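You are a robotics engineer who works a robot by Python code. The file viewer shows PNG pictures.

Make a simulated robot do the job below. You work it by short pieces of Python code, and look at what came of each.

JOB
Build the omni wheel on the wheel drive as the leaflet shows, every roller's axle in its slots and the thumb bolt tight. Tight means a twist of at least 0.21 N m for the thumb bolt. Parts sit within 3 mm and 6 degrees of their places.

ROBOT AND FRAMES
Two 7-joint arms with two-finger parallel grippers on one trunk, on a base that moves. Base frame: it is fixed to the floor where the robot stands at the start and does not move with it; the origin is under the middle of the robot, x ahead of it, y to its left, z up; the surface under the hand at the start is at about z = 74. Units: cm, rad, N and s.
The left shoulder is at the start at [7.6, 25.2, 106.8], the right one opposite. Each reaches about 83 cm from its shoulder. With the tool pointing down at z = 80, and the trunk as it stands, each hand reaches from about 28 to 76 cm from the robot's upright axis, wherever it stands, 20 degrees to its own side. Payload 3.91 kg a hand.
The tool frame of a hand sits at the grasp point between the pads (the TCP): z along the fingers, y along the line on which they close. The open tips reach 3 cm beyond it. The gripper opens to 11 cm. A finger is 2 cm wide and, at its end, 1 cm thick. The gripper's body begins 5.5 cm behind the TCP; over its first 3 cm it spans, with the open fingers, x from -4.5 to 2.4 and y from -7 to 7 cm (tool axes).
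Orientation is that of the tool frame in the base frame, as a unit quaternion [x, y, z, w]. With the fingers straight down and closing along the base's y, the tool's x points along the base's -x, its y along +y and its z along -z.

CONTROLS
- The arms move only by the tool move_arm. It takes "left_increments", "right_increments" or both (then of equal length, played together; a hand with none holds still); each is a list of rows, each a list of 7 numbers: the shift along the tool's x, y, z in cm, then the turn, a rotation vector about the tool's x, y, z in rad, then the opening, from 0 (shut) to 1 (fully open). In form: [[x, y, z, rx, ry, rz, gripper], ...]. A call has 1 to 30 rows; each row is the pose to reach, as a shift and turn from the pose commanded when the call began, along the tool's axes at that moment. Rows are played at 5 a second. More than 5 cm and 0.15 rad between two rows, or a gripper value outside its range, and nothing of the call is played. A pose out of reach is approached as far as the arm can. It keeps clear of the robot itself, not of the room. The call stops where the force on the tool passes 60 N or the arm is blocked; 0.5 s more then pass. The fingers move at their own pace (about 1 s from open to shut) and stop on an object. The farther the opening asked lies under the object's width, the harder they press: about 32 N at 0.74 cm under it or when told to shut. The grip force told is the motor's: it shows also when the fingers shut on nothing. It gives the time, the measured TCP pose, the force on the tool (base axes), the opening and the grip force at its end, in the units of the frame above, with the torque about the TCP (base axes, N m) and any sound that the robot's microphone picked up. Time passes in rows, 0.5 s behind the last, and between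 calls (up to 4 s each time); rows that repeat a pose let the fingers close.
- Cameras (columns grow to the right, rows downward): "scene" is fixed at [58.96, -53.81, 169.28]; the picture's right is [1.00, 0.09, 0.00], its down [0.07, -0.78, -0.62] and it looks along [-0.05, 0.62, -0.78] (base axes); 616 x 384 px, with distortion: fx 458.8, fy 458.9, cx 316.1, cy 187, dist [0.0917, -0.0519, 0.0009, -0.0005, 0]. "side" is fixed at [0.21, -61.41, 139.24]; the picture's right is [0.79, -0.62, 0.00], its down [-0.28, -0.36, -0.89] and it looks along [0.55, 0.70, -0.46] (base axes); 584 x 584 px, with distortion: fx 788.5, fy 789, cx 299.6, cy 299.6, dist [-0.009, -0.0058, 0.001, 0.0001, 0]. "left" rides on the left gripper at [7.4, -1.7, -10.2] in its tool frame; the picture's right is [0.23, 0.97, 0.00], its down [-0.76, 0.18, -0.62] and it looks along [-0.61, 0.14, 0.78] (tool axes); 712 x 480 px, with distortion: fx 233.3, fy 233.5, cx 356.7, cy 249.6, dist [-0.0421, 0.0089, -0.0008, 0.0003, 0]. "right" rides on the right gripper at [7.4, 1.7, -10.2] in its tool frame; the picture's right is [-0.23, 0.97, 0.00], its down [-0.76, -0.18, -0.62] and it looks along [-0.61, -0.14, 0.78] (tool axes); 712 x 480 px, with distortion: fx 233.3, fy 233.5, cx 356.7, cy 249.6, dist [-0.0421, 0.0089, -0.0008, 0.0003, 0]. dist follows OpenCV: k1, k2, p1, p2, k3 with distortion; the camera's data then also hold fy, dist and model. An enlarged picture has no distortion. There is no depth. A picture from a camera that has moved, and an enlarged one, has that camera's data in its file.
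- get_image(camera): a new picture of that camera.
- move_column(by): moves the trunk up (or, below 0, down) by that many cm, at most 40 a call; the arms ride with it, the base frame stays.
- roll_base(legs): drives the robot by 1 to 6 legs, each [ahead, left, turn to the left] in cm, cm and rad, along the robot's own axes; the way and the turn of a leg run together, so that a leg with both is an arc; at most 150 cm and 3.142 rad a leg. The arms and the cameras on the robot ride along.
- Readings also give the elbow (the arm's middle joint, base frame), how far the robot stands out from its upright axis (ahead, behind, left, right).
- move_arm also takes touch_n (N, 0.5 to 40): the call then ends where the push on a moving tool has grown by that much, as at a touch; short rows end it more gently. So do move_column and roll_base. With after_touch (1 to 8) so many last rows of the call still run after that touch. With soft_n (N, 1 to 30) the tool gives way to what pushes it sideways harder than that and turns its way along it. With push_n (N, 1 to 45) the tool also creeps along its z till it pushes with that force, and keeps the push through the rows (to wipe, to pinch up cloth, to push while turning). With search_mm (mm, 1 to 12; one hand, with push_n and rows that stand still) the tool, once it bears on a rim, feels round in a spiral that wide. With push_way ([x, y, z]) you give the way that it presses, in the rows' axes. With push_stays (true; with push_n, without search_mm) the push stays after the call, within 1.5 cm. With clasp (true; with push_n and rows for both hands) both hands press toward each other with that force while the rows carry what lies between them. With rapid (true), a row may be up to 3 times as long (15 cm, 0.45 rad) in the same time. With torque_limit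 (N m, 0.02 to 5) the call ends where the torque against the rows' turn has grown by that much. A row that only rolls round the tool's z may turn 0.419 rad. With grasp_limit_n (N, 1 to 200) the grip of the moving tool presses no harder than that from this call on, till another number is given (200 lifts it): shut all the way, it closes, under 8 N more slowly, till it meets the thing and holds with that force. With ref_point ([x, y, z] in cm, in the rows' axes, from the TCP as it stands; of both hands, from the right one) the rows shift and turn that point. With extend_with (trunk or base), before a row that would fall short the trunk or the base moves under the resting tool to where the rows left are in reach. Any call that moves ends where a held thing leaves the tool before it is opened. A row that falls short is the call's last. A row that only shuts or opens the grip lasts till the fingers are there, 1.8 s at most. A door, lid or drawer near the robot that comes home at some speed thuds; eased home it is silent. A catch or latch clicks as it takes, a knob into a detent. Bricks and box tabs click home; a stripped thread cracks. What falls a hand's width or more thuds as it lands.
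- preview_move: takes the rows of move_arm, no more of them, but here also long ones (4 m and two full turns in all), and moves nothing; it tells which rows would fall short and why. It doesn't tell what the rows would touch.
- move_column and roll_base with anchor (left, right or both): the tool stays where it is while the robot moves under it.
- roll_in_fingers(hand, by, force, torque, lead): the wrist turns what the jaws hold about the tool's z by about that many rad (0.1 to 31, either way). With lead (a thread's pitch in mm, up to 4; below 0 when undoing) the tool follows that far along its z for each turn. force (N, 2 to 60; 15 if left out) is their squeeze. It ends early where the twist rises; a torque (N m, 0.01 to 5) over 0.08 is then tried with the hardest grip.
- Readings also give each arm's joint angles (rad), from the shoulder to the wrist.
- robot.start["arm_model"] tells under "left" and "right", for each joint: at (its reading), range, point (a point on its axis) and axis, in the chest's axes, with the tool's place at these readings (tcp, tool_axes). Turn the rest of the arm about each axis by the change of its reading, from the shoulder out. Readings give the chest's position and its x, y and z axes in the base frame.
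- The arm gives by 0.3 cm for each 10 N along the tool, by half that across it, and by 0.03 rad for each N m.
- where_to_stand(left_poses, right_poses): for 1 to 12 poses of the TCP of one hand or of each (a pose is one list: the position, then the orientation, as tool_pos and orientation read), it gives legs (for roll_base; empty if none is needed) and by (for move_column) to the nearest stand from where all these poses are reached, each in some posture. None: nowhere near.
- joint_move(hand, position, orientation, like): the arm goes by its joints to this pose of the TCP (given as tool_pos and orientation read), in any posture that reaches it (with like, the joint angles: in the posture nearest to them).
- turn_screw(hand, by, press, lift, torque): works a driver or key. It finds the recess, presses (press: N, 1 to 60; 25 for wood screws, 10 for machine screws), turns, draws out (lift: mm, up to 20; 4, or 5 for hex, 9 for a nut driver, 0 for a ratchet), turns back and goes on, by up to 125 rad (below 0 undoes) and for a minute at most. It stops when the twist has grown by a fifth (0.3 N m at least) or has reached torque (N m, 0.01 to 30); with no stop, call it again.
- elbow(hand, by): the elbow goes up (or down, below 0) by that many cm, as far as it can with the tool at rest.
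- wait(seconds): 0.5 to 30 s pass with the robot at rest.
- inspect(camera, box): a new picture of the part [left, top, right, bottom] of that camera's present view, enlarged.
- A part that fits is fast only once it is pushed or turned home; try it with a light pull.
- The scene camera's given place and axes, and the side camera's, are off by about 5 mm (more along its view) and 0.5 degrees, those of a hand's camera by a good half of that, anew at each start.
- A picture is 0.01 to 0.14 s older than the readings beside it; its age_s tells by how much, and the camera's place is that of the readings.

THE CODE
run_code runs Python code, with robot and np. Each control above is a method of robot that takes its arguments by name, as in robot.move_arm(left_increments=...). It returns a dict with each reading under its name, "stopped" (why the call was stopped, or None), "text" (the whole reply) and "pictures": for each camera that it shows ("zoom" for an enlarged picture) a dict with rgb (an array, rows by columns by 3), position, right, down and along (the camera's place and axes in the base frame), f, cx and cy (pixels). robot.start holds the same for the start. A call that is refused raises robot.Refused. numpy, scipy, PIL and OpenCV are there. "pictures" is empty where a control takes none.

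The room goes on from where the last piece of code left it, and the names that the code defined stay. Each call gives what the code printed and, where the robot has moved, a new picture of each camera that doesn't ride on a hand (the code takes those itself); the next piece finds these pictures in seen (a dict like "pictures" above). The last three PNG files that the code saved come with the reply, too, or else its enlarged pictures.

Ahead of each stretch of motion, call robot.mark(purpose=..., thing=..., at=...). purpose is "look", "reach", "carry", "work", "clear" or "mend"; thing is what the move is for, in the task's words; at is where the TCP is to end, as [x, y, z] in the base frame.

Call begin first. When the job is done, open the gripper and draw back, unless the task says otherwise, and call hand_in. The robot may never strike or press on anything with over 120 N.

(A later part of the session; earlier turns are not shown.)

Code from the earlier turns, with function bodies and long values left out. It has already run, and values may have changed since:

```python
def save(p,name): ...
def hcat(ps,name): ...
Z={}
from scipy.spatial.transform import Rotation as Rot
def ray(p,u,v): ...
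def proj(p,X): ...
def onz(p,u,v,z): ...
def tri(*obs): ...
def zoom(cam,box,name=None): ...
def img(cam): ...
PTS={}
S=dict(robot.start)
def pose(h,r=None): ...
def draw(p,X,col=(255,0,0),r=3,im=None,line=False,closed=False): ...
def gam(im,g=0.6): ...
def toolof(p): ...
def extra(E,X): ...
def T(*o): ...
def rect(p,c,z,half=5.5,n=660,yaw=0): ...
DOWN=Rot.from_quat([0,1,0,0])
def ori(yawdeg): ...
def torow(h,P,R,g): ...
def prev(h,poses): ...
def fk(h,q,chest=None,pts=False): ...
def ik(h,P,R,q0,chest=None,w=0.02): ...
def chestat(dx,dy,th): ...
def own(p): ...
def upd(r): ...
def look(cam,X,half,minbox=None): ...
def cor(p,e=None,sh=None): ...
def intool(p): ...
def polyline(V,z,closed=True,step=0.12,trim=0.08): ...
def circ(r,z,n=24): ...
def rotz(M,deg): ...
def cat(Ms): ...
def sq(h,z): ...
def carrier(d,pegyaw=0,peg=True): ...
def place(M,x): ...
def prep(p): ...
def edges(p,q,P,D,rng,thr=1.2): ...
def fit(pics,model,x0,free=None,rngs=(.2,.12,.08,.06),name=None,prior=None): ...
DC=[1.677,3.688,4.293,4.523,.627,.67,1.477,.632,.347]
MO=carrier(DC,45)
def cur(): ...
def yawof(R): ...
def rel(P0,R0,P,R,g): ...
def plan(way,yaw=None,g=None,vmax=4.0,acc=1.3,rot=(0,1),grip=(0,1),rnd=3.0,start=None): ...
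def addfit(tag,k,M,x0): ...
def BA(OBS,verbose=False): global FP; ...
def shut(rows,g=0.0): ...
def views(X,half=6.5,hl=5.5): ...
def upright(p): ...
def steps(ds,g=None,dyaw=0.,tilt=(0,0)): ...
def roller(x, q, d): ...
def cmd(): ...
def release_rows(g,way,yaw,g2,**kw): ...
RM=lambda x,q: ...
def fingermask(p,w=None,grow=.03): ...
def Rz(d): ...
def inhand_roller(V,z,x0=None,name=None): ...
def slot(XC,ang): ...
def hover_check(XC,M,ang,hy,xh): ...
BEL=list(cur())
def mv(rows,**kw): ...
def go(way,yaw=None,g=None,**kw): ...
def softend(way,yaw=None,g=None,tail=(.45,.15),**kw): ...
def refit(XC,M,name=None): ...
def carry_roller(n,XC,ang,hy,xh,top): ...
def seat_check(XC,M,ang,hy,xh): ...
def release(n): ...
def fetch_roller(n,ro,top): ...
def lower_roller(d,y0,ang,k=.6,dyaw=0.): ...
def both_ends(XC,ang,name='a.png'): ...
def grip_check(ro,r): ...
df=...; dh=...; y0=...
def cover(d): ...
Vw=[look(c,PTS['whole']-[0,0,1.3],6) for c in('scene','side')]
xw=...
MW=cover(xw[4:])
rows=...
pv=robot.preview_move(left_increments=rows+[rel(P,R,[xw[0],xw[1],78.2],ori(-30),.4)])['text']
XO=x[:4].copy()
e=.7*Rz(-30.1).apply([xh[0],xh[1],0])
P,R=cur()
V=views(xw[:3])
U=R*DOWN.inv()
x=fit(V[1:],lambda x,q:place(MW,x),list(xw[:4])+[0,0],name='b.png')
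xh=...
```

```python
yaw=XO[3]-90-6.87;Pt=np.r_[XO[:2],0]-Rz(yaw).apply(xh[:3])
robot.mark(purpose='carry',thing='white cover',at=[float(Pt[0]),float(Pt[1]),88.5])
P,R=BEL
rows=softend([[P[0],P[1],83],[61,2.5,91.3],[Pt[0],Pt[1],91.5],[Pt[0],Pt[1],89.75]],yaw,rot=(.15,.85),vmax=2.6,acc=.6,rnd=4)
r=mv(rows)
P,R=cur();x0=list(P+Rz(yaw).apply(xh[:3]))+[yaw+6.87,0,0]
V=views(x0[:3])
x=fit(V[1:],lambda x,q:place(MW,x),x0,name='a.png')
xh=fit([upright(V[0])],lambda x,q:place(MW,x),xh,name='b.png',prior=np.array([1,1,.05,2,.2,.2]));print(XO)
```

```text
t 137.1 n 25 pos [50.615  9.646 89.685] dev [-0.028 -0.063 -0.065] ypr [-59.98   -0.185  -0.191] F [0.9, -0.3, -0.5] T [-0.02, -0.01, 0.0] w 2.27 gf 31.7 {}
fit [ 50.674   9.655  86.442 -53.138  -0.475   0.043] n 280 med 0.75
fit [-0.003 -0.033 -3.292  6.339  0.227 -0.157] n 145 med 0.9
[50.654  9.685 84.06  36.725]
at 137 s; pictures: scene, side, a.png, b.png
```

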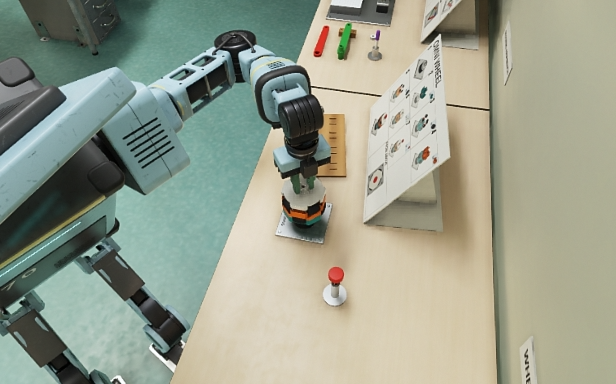

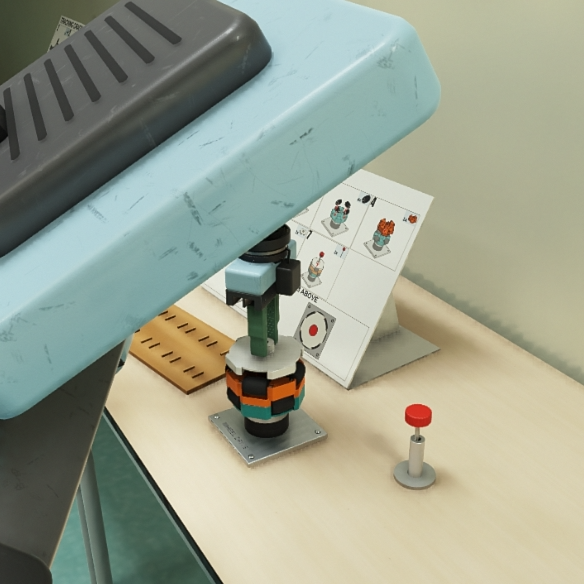

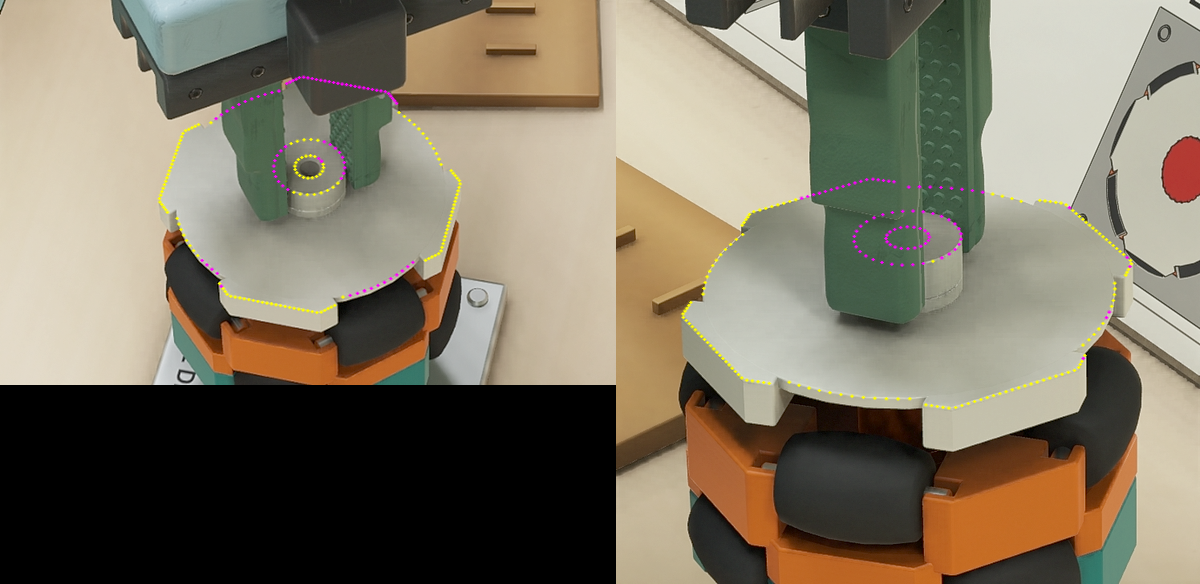

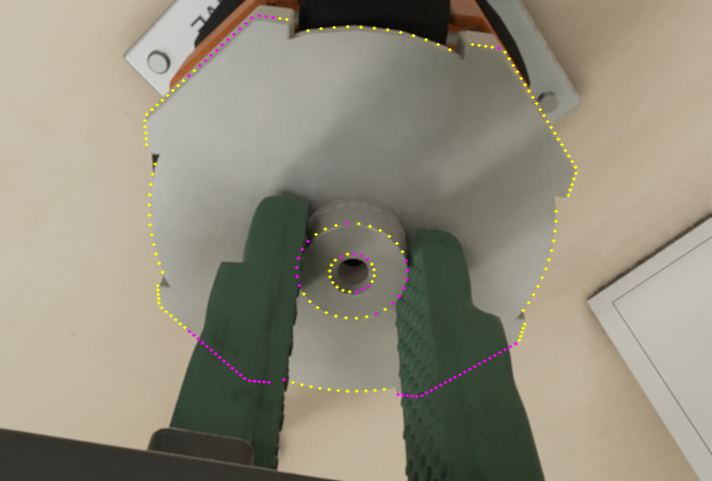

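```python
e=[-.01,.025]
r=mv(steps([[e[0],e[1],-z] for z in(.15,.4,.6,.8,1.0,1.2,1.4,1.6)]),touch_n=10)
P,R=cur();x0=list(P+Rz(yaw).apply(xh[:3]))+[yaw+6.87,0,0];V=views(x0[:3])
x=fit(V[1:],lambda x,q:place(MW,x),x0,name='a.png')
hcat([look('side',[50.67,9.7,83],6),look('scene',[50.67,9.7,83],6)],'b.png')
Z['bs']=look('scene',[59.3,-9.25,82],4);Z['bd']=look('side',[59.3,-9.25,82],3.5)
hcat([Z['bs'],Z['bd']],'c.png')
```

```text
t 139.6 n 8 pos [50.652  9.752 88.531] dev [0.028 0.034 0.404] ypr [-60.015  -0.221  -0.141] F [-0.2, -0.3, 0.8] T [-0.02, 0.0, 0.02] w 2.27 gf 32.0 {'stopped in row 8 (left hand)': "the force on the tool changed by as much as was asked; the commanded pose now lies on the row's line, as far along as the tool got"}
fit [ 50.677   9.721  85.245 -53.088  -0.739  -0.114] n 277 med 0.89
at 140 s; pictures: scene, side, a.png, b.png, c.png
```

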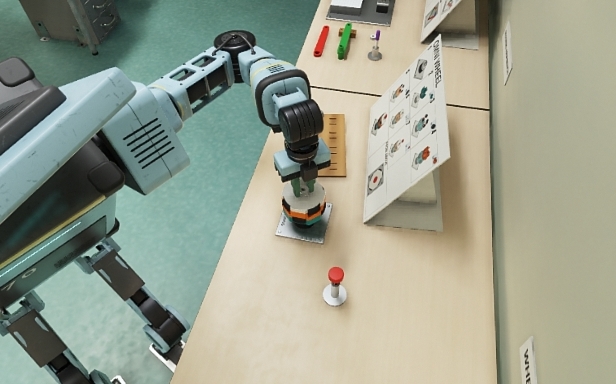

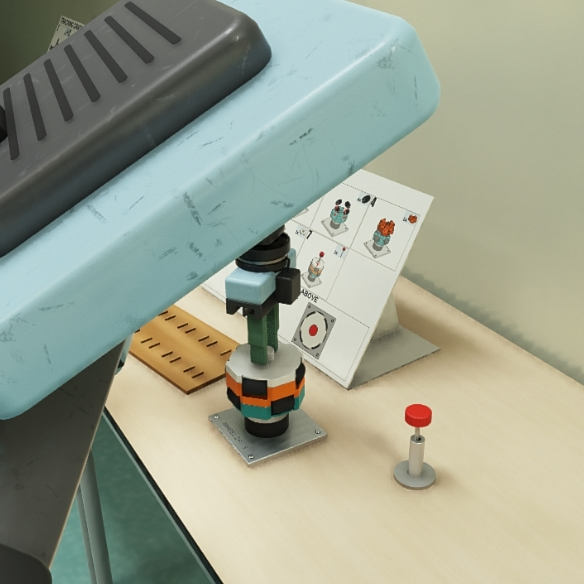

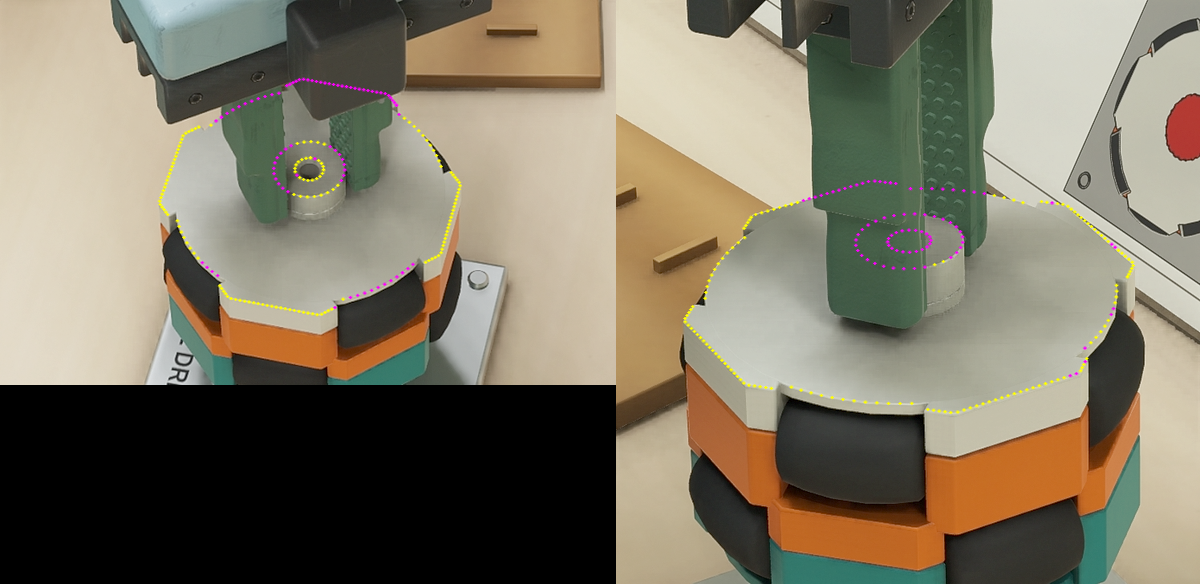

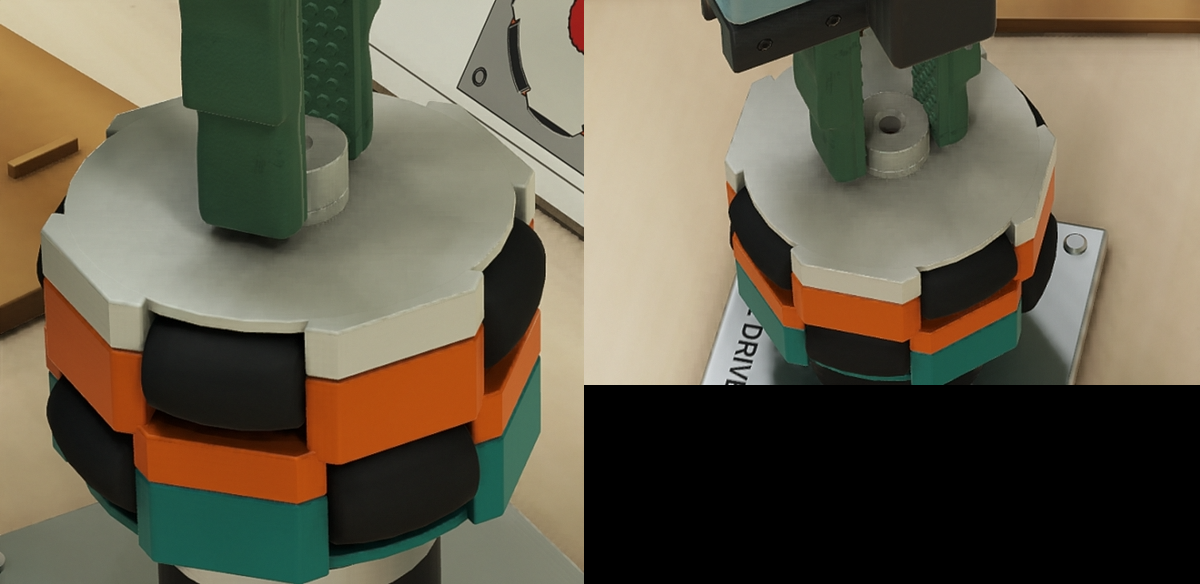

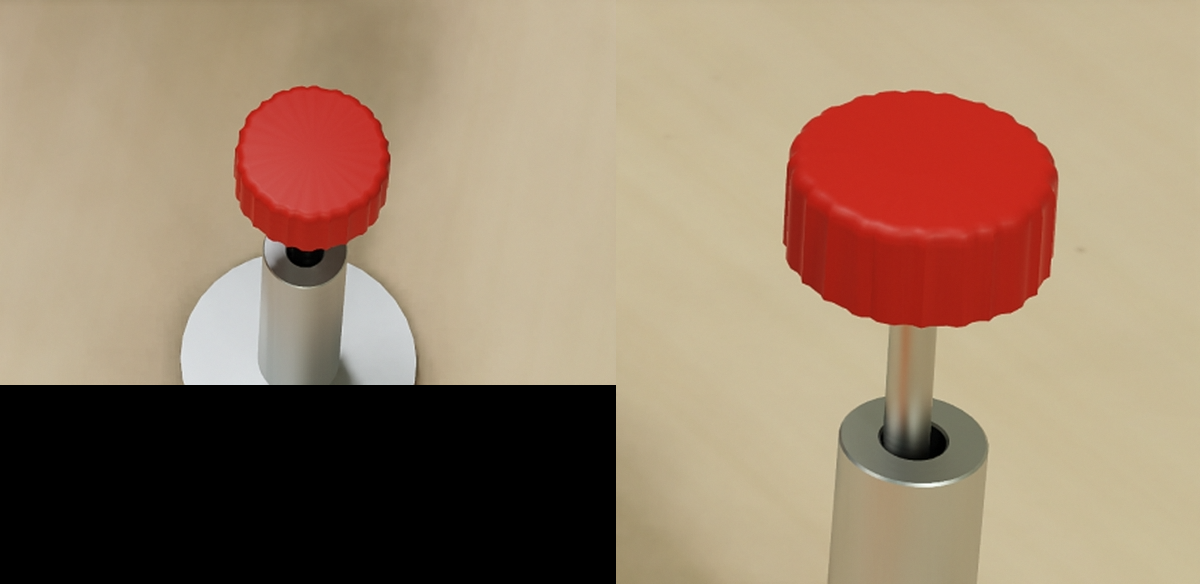

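```python
XW=x[:4].copy()
def cylsil(c,a,q,r,s):
    v=q['position']-c;e1=v-(v@a)*a;D=np.linalg.norm(e1);e1/=D;e2=np.cross(a,e1)
    return np.array([c+t*a+r*(r/D*e1+sg*np.sqrt(1-(r/D)**2)*e2) for t in s for sg in(-1,1)]),np.array([a]*(2*len(s)))
def arc(c,a,q,r,s,t0,t1,n):
    v=q['position']-c;e1=v-(v@a)*a;e1/=np.linalg.norm(e1);e2=np.cross(a,e1)
    t=np.linspace(t0,t1,n);N=np.outer(np.cos(t),e1)+np.outer(np.sin(t),e2)
    return c+s*a+r*N,np.cross(a,N)
def axis(x):
    a=np.array([np.tan(np.radians(x[3])),np.tan(np.radians(x[4])),1]);return a/np.linalg.norm(a)
def bolt(x,q,d,sh):
    R_,h,rs=d;c=np.array(x[:3]);a=axis(x)
    Ms=[arc(c,a,q,R_-.03,-.02,1.75,4.53,40),arc(c,a,q,R_-.03,-h+.02,-1.3,1.3,40),cylsil(c,a,q,R_,np.linspace(-.2,-h+.2,6))]
    if q['cam'] in sh: Ms.append(cylsil(c,a,q,rs,np.linspace(*sh[q['cam']],20)))
    return cat(Ms)
def tube(x,q):
    c=np.array(x[:3]);a=np.array([0,0,1.])
    return cat([cylsil(c,a,q,x[3],np.linspace(-.3,-4.5,20)),arc(c,a,q,x[4],0,-1.7,1.7,20),arc(c,a,q,x[3],0,-1.5,1.5,20),arc(c,a,q,x[5],x[6],1.7,2.6,12),arc(c,a,q,x[5],x[6],-2.6,-1.7,12)])
b0=T(('bs',312,150),('bd',922-616,163))[0];t0=T(('bs',305,250),('bd',913-616,440))[0];print(b0,t0)
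xs=fit([Z['bs'],Z['bd'],Z['d2b'],Z['sb']],tube,list(t0)+[.91,.43,2.7,-5.4],name='a.png',rngs=(.3,.2,.1,.06))
xb=fit([Z['bs'],Z['bd'],Z['L2b']],lambda x,q:bolt(x,q,x[5:],{'side':(-2.7,-3.8)}),list(b0)+[0,0,1.6,1.3,.275],name='b.png',prior=np.array([1,1,1,1,1,1,1,1]))
print('head off the tube axis',xb[:2]-xs[:2],'dir',np.degrees(np.arctan2(*(xb[:2]-xs[:2])[::-1])))
```

```text
[59.341 -9.253 83.868] [59.329 -9.511 79.923]
fit [59.33  -9.498 79.962  0.895  0.422  2.59  -5.314] n 369 med 0.48
fit [59.347 -9.272 83.83  -0.514  0.841  1.591  1.223  0.282] n 323 med 0.68
head off the tube axis [0.018 0.226] dir 85.57686170204363
at 140 s; pictures: a.png, b.png
```

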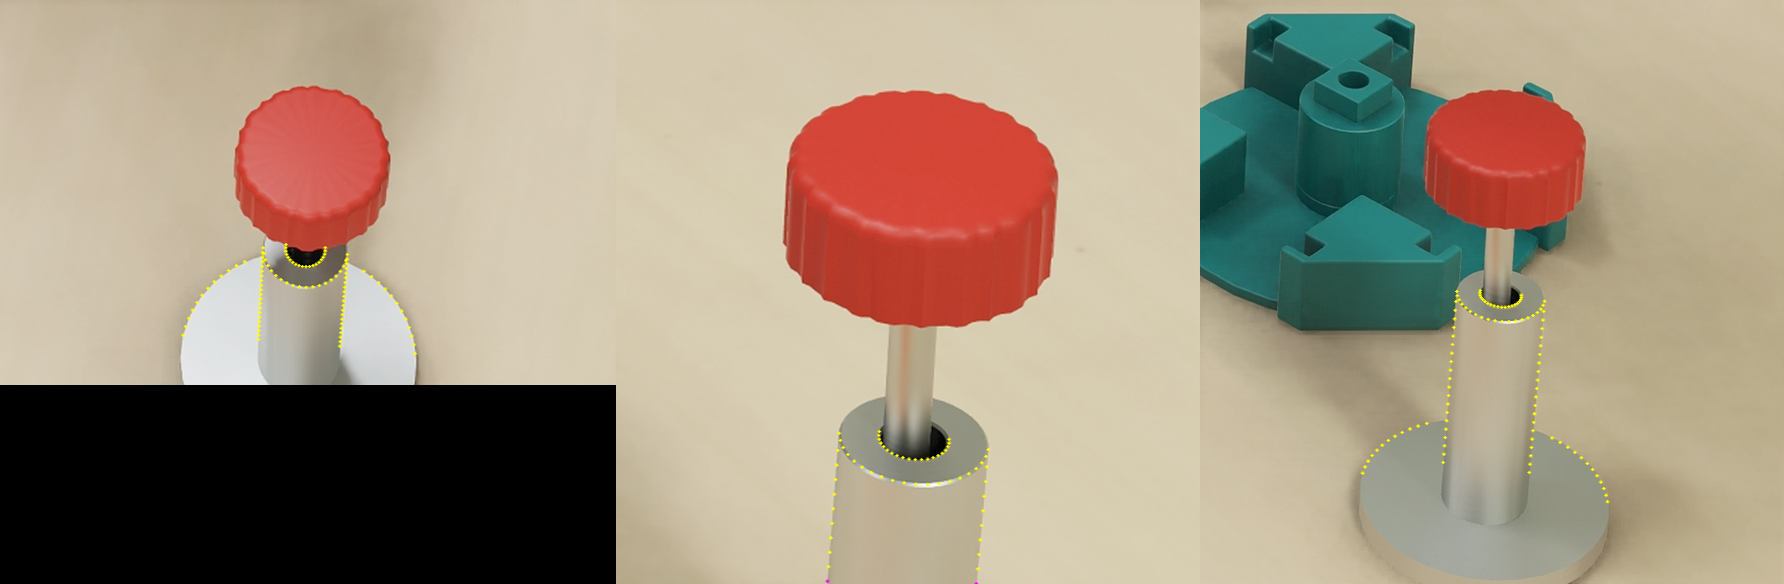

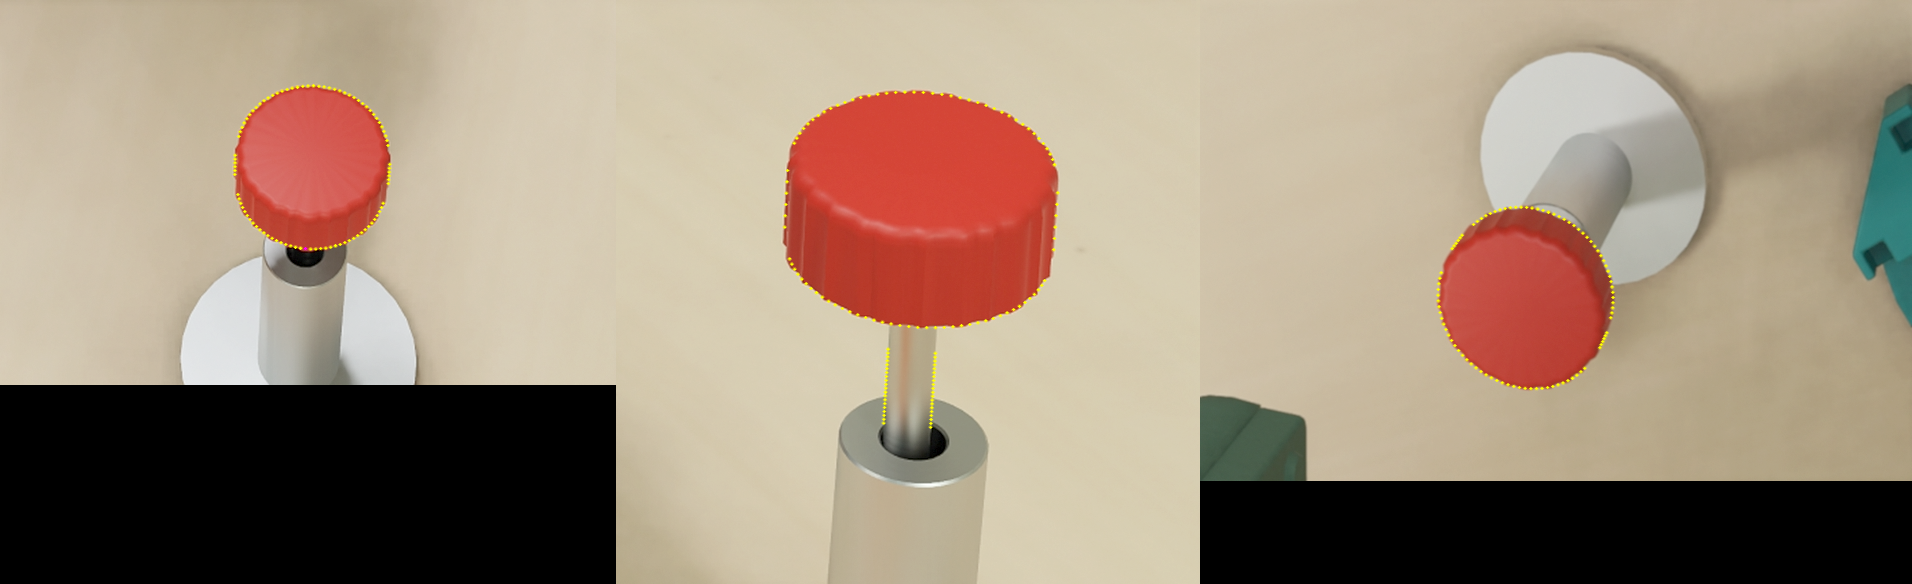

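```python
DB=xb[5:].copy()
robot.mark(purpose='clear',thing='white cover',at=[float(XW[0]),float(XW[1]),88.5])
r=mv([[0,0,0,0,0,0,.33]])
robot.mark(purpose='reach',thing='thumb bolt',at=[59.34,-9.44,84.9])
P,R=BEL
rows=softend([[P[0],P[1],92],[59.34,-9.44,91],[59.34,-9.44,86.8]],-3,.5,tail=(.6,.2),rot=(.15,.9),grip=(.2,.5),rnd=2.5,acc=.8)
pv=robot.preview_move(left_increments=rows+[rel(P,R,p,ori(y),.4) for p,y in[([59.34,-9.44,84.9],-3),([59.34,-9.44,96],-3),([50.67,9.7,99],10)]])['text'];print(pv);assert 'every row' in pv
r=mv(rows)
P,R=cur();U=R*DOWN.inv();V=views(xb[:3]-[0,0,1],4,3.5)
xh=fit([upright(V[0])],lambda x,q:bolt(x,q,DB,{}),list(U.inv().apply(xb[:3]-P))+[-.1,1.4],free=[0,1,2],name='a.png',rngs=(.25,.15,.1,.06),prior=np.array([1,1,.03,1,1]))
print(P+U.apply(xh[:3]),xb[:3])
x=fit([look(c,XW[:3],6.5) for c in('scene','side')],lambda x,q:place(MW,x),list(XW)+[0,0],name='b.png')
```

```text
t 140.1 n 1 pos [50.65   9.755 88.529] dev [ 0.016  0.026 -0.002] ypr [-60.015  -0.215  -0.148] F [0.6, 0.4, 0.3] T [0.0, -0.01, 0.04] w 3.57 gf 0.1 {'left_mean force': [0.19, -0.37, -0.1], 'right_mean force': [-0.03, 0.71, 0.14]}
every row is in reach
t 143.5 n 15 pos [59.397 -9.404 86.678] dev [ 0.057  0.036 -0.122] ypr [-3.016  0.116  0.31 ] F [-0.6, 0.4, -0.3] T [-0.02, 0.03, 0.03] w 5.57 gf 0.2 {}
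fit [-0.037  0.064 -2.928 -0.1    1.4  ] n 95 med 0.91
[59.359 -9.321 83.751] [59.347 -9.272 83.83 ]
fit [ 50.657   9.703  85.242 -52.978  -0.164  -0.22 ] n 387 med 0.65
at 144 s; pictures: scene, side, a.png, b.png
```

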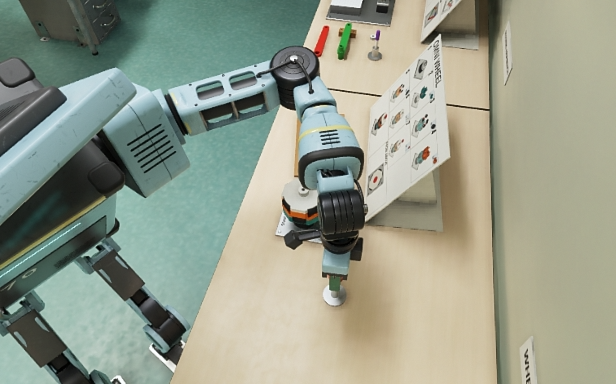

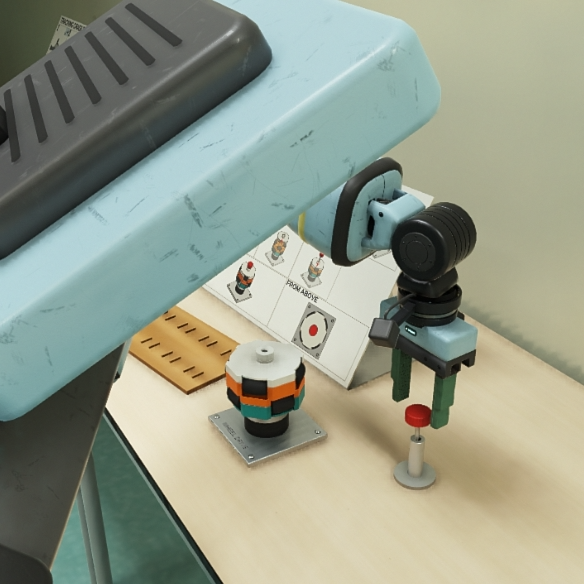

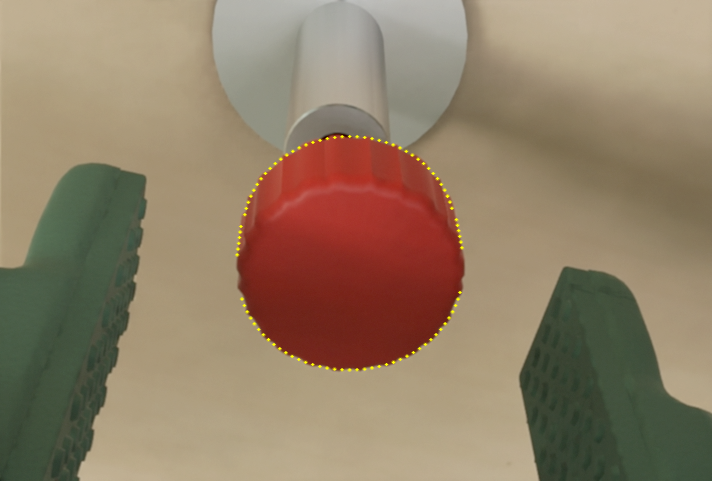

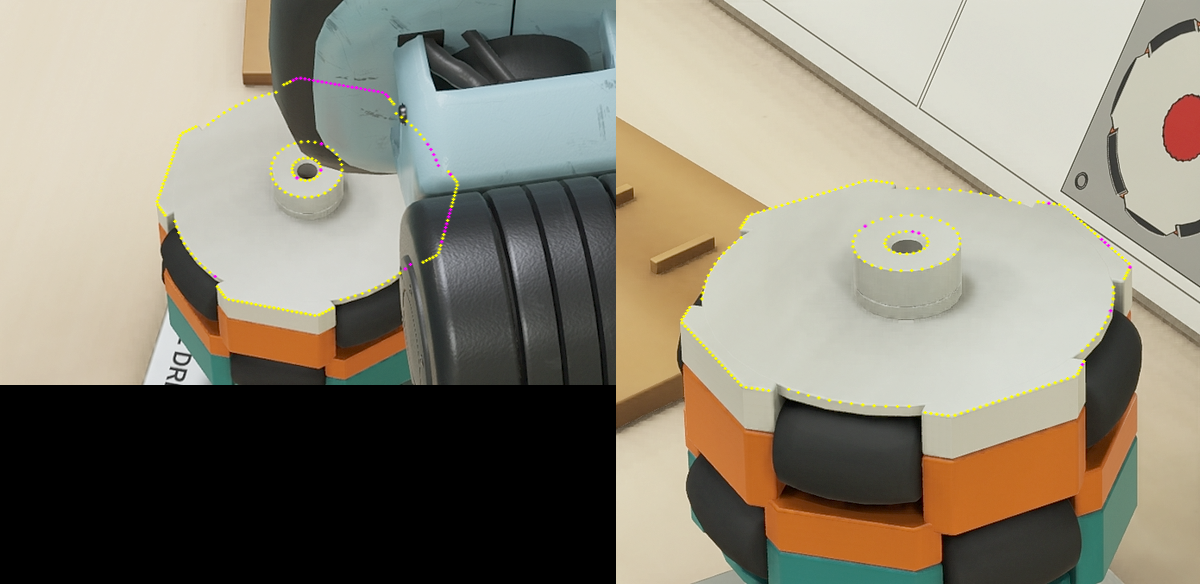

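```python
XW=x[:4].copy()
r=mv(shut(steps([[-.02,-.04,-.4],[-.035,-.07,-1.1],[-.035,-.07,-1.6],[-.035,-.07,-1.8]])))
assert 2.9<r['left_gripper_width']<3.25
P,R=cur();U=R*DOWN.inv();V=views(xb[:3]-[0,0,1],4,3.5)
xh=fit([upright(V[0])],lambda x,q:bolt(x,q,DB,{}),[0,0,xb[2]-P[2],0,0],free=[0,1,2],name='c.png',rngs=(.25,.15,.1,.06),prior=np.array([1,1,.03,1,1]))
assert abs(xh[0])<.15
H=np.array([50.662,9.70,86.55])
robot.mark(purpose='carry',thing='thumb bolt',at=[50.66,9.7,89.8])
P,R=BEL;Pt=H-Rz(-3).apply(xh[:3])
r=mv(softend([[P[0],P[1],95.5],[Pt[0]+2,Pt[1]-4.4,99],[Pt[0],Pt[1],99],[Pt[0],Pt[1],98.0]],-3,tail=(.3,.1),rnd=3.5,vmax=2.4,acc=.5))
P,R=cur()
V=[fingermask(look('left',P-[0,0,7],4)),fingermask(look('scene',P-[0,0,7.5],4.5)),fingermask(look('side',P-[0,0,7],6))]
hcat(V,'a.png')
Vt=[look('left',H+[0,0,1],2),look('scene',H+[0,0,1],2.5),look('side',H+[0,0,1],2.5)]
hcat(Vt,'b.png')
```

```text
t 145.2 n 5 pos [59.269 -9.546 84.925] dev [-0.058 -0.042 -0.032] ypr [-2.966  0.051  0.344] F [0.9, -0.2, 0.3] T [0.0, -0.01, -0.03] w 3.03 gf 32.1 {}
fit [ 0.085  0.007 -1.123  0.     0.   ] n 70 med 0.89
t 149.6 n 21 pos [50.547  9.714 98.049] dev [-0.03   0.016  0.049] ypr [-3.014  0.057  0.141] F [-0.1, 0.0, -0.7] T [-0.02, 0.0, -0.05] w 3.03 gf 31.6 {}
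at 150 s; pictures: scene, side, c.png, a.png, b.png
```

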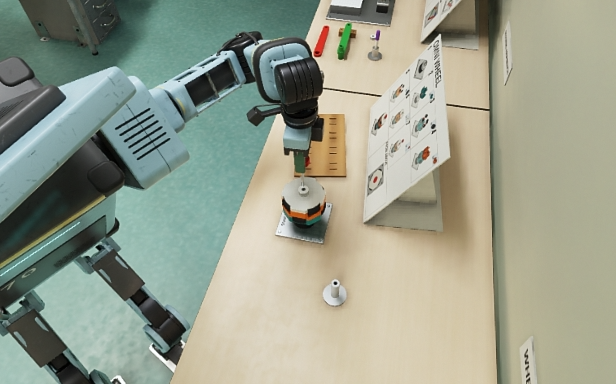

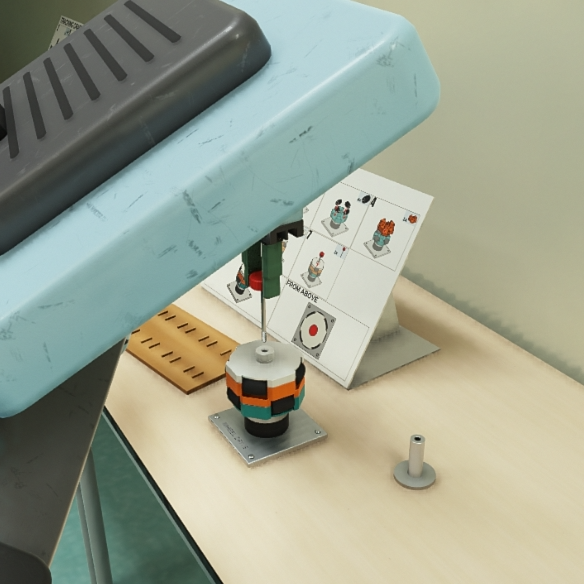

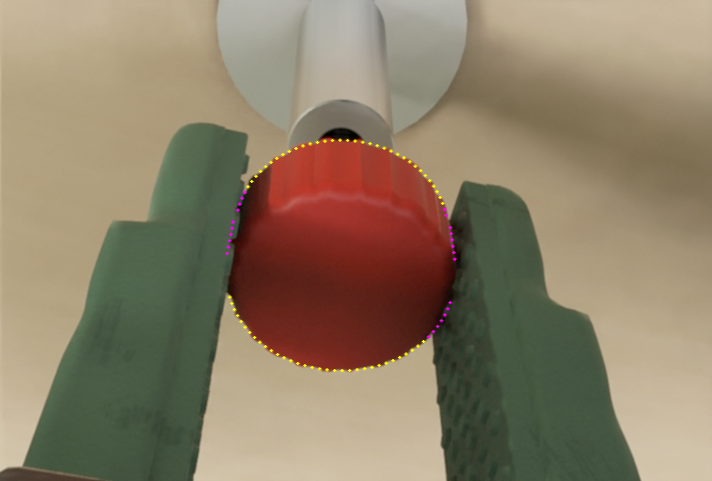

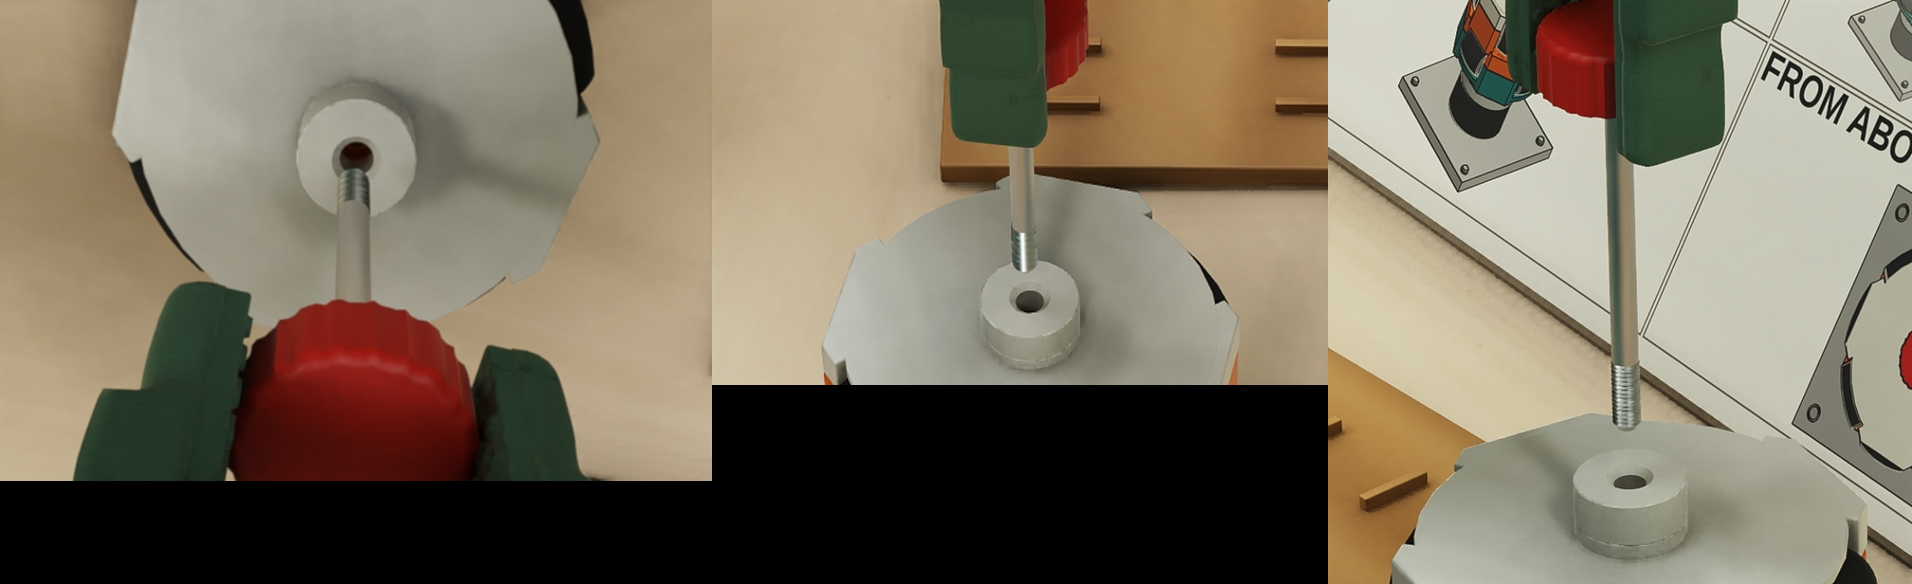

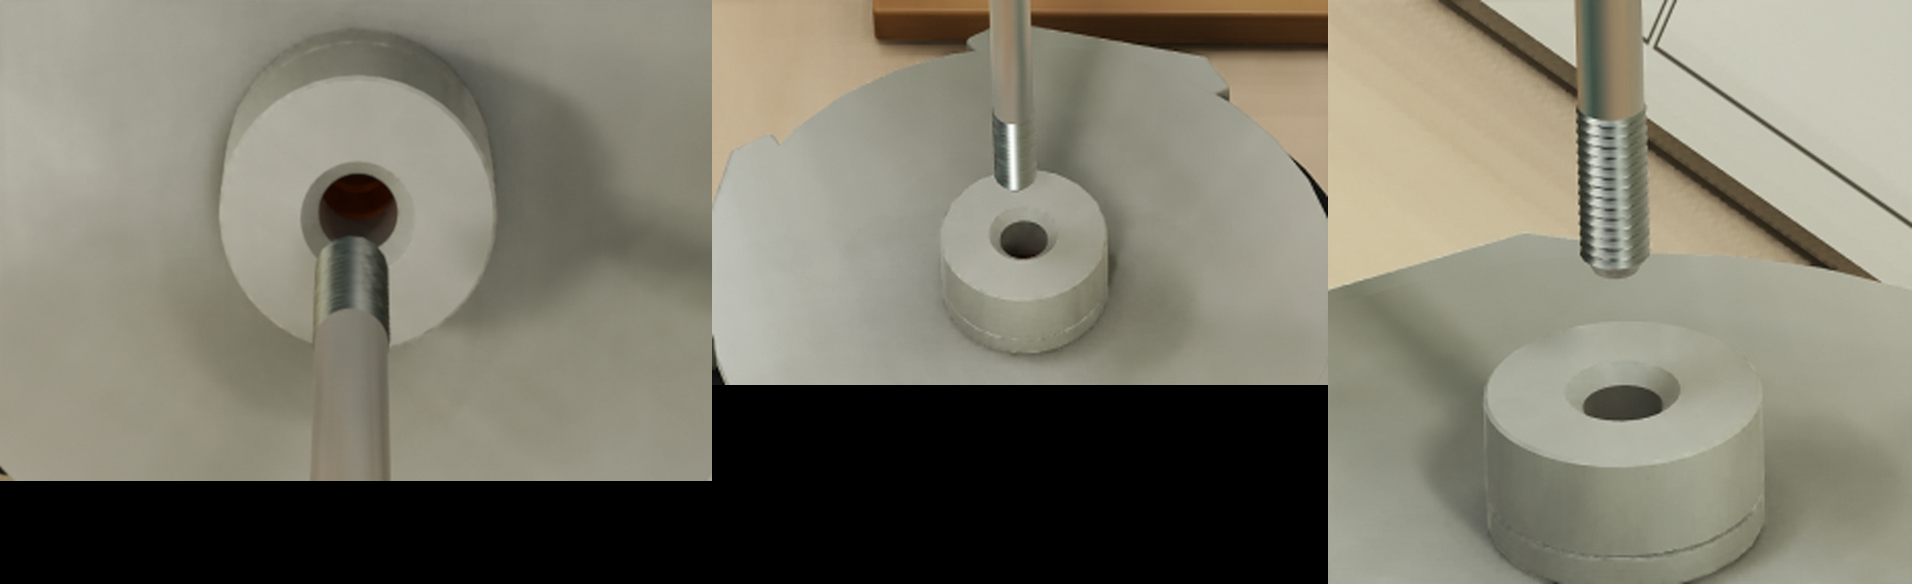

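```python
def shaft(x,q,rs=.282):
    return cylsil(np.array(x[:3]),axis(x),q,rs,np.linspace(.4,4.3 if q['cam']=='scene' else 6,30))
tip=tri((cor(Vt[1]),1016-712,181),(cor(Vt[2]),1615-1328,266));hole=tri((cor(Vt[1]),1024-712,234),(cor(Vt[2]),1623-1328,391));print(tip,hole)
xsft=fit(V[1:]+Vt[1:],shaft,list(tip[0])+[0,0],free=[0,1,3,4],name='a.png',rngs=(.1,.08,.06))
xhh=fit(Vt[1:],lambda x,q:place(cat([circ(1.186,0,40),circ(.48,0,30)]),x),list(H)+[0],free=[0,1,2],rngs=(.1,.06))
P,R=cur();U=R*DOWN.inv()
xh=fit([upright(fingermask(look('left',P-[0,0,1.7],3.5)))],lambda x,q:bolt(x,q,DB,{}),xh,free=[0,1],rngs=(.1,.06))
g=Vt[2]['rgb'][125:255,1600-1328:1625-1328].astype(float).mean((1,2));g-=g.mean();f=np.abs(np.fft.rfft(g*np.hanning(len(g)),4096));k=np.argmax(f[200:])+200
dv=proj(cor(Vt[2]),[tip[0],tip[0]+[0,0,1]]);print('pitch mm',10*4096/k/abs(dv[1,1]-dv[0,1]))
```

```text
(array([50.61 ,  9.668, 87.837]), [0.007, 0.007]) (array([50.69 ,  9.722, 86.54 ]), [0.001, 0.001])
fit [50.581  9.646 87.837  0.452  0.724] n 176 med 0.5
fit [50.679  9.718 86.538  0.   ] n 133 med 0.99
fit [ 0.09   0.01  -1.123  0.     0.   ] n 67 med 1.01
pitch mm 1.0062145569373668
at 150 s; pictures: a.png
```

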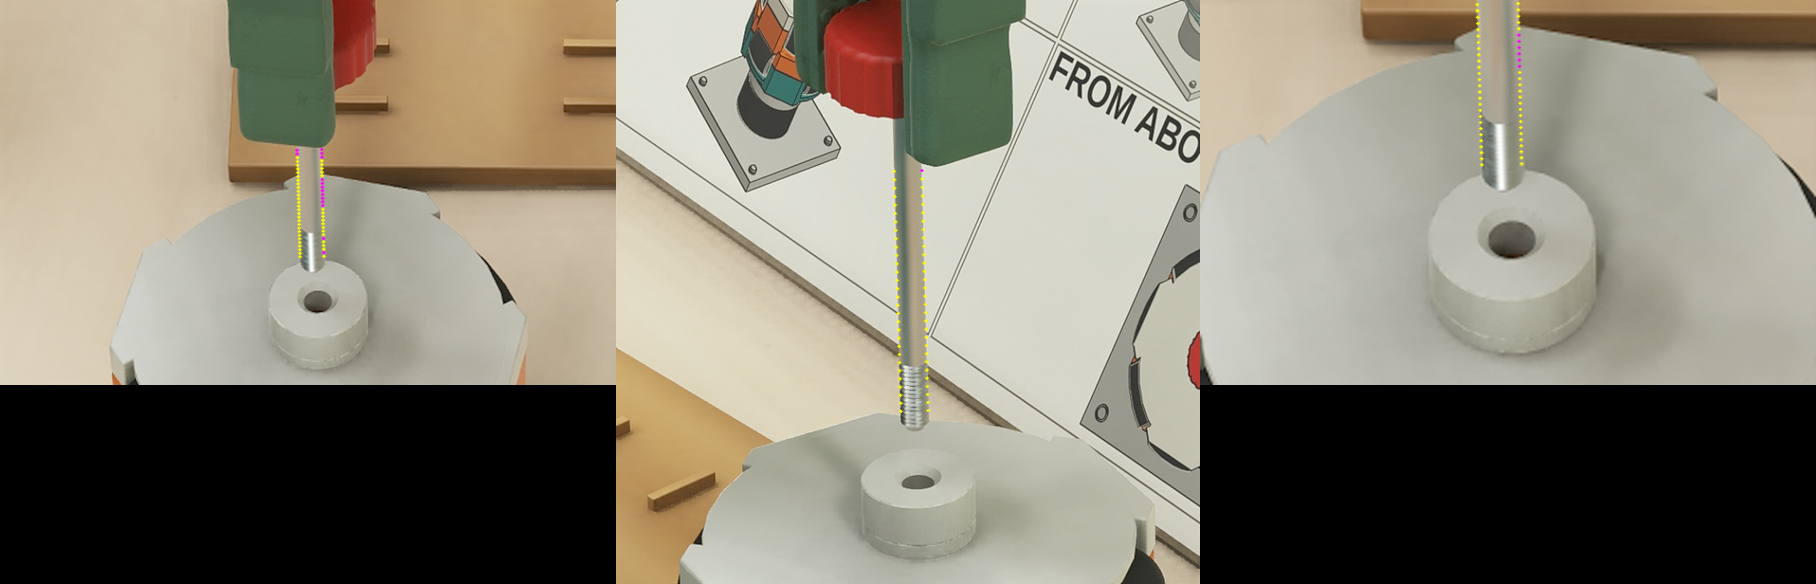

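```python
zs=np.r_[.15,.5,.9,1.2,1.5,np.arange(1.9,8.5,.48),8.6,8.8,9.0]
r=mv(steps([[.022,-.02,-z] for z in zs],tilt=(.5,-.38)),touch_n=5)
def boltpose(name='a.png',x0=None):
    P,R=cur();x0=list(P+(R*DOWN.inv()).apply(xh[:3]))+[0,0] if x0 is None else x0
    V=views(np.array(x0[:3])-[0,0,2],5,4.5)
    x=fit(V[1:],lambda x,q:bolt(x,q,DB,{}),x0,free=[0,1,2],rngs=(.25,.15,.1,.06),name=name)
    print('gap under the head',round(x[2]-DB[1]-86.54,3));return x
xb2=boltpose()
```

```text
t 154.4 n 22 pos [50.503  9.638 89.605] dev [-0.091 -0.03   0.588] ypr [-3.084 -0.538  0.181] F [-0.9, -1.1, 0.4] T [-0.02, 0.04, 0.0] w 3.03 gf 31.6 {'stopped in row 21 (left hand)': "the force on the tool changed by as much as was asked; the commanded pose now lies on the row's line, as far along as the tool got"}
fit [50.646  9.687 88.534  0.     0.   ] n 39 med 0.59
gap under the head 0.772
at 154 s; pictures: scene, side, a.png
```

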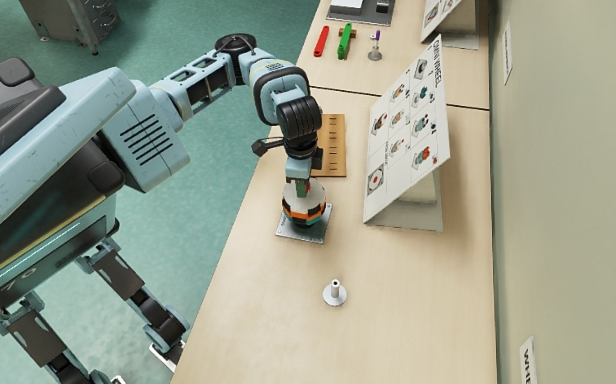

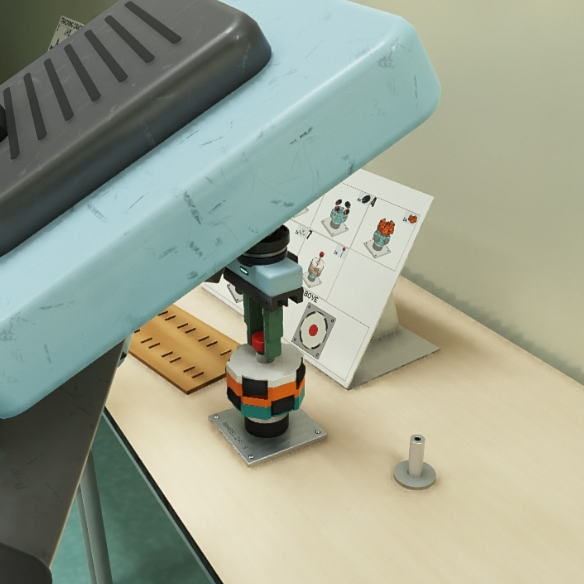

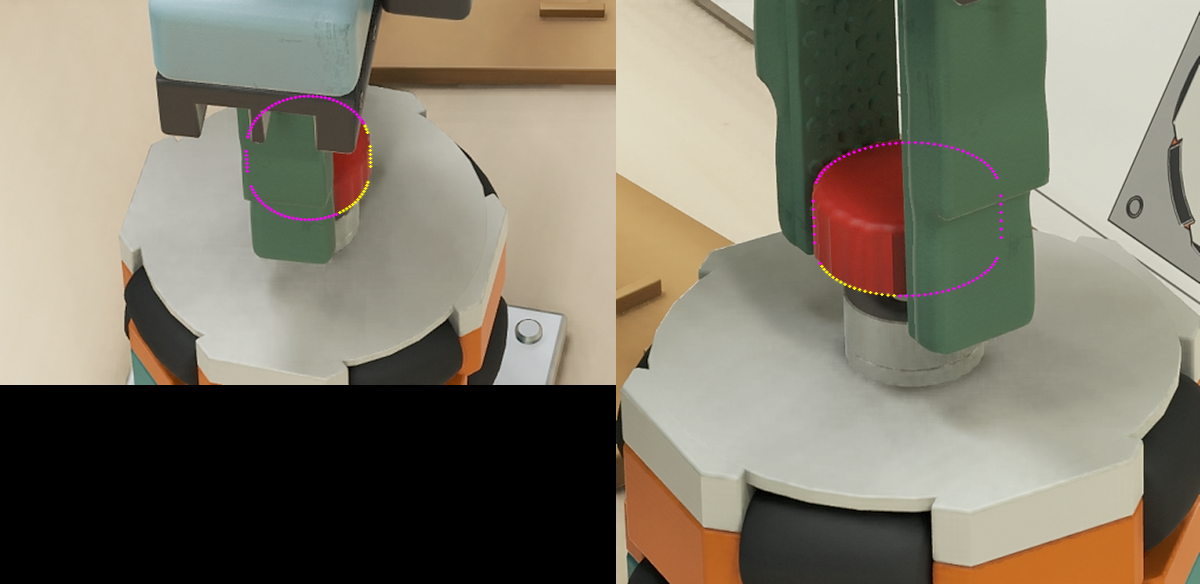

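```python
robot.mark(purpose='work',thing='thumb bolt',at=[50.67,9.7,88.85])
P,R=BEL;ax=R.inv().apply([0,0,-1.]);c=DOWN.inv().apply([xh[0],xh[1],-1.7])
rows=[]
for a in np.arange(1,12)*.143:
    Q=Rot.from_rotvec(ax*a);rows.append(list(c-Q.apply(c))+list(ax*a)+[0])
r=mv(rows,push_n=3,torque_limit=.15)
xb2=boltpose(x0=xb2)
```

```text
t 157.1 n 11 pos [50.546  9.713 89.536] dev [-0.101 -0.012 -0.185] ypr [-93.153  -0.668   0.171] F [-1.8, -3.5, 3.3] T [0.04, 0.06, -0.02] w 3.03 gf 32.3 {}
fit [50.653  9.671 88.54   0.     0.   ] n 89 med 0.82
gap under the head 0.778
at 157 s; pictures: scene, side, a.png
```

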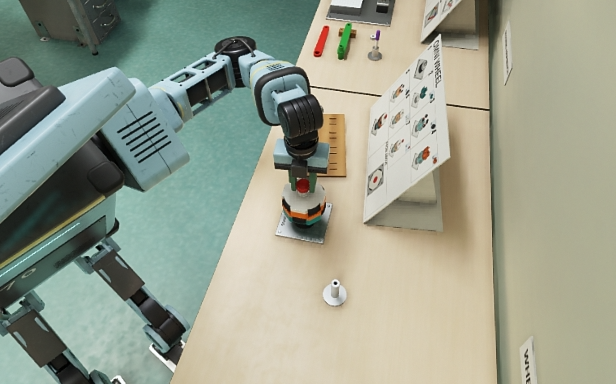

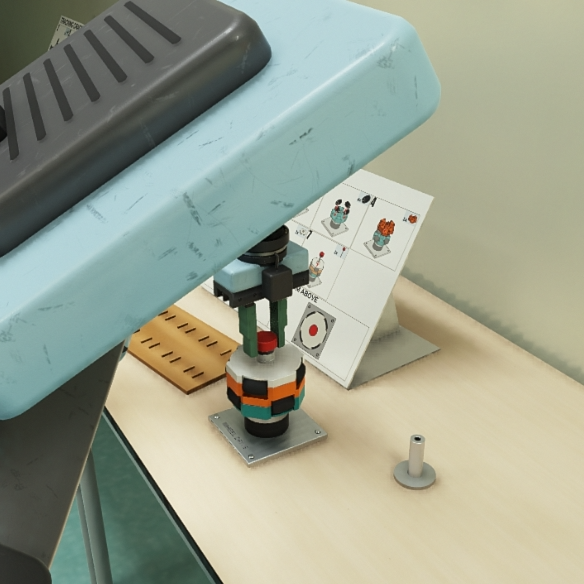

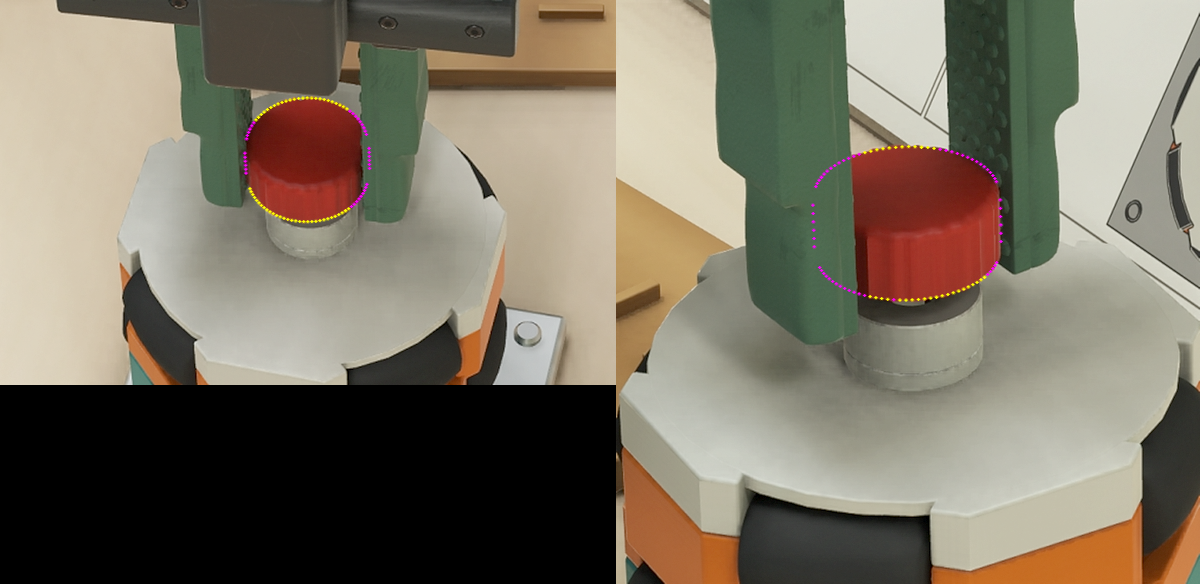

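```python
P,R=BEL;tg=np.array([50.60,9.655,89.62])
rows=[rel(P,R,tg,ori(-93),.36)]+[rel(P,R,tg,ori(y),.36) for y in(-78,-55,-32,-12,-3)]
try: r=mv(rows)
except robot.Refused as e: print(e)
P,R=cur();U=R*DOWN.inv()
xb2=boltpose(x0=xb2)
xh=fit([upright(fingermask(look('left',P-[0,0,1.7],3.5)))],lambda x,q:bolt(x,q,DB,{}),[0,0,xb2[2]-P[2]-.04,0,0],free=[0,1,2],rngs=(.2,.1,.06),prior=np.array([1,1,.03,1,1]),name='b.png')
```

```text
t 158.6 n 6 pos [50.635  9.574 89.632] dev [ 0.035 -0.081  0.012] ypr [-2.962 -0.244  0.451] F [0.3, 0.8, 0.8] T [-0.01, -0.02, 0.03] w 3.93 gf 0.2 {}
fit [50.654  9.682 88.503  0.     0.   ] n 37 med 0.59
gap under the head 0.741
fit [-0.04   0.009 -1.163  0.     0.   ] n 93 med 0.89
at 159 s; pictures: scene, side, a.png, b.png
```

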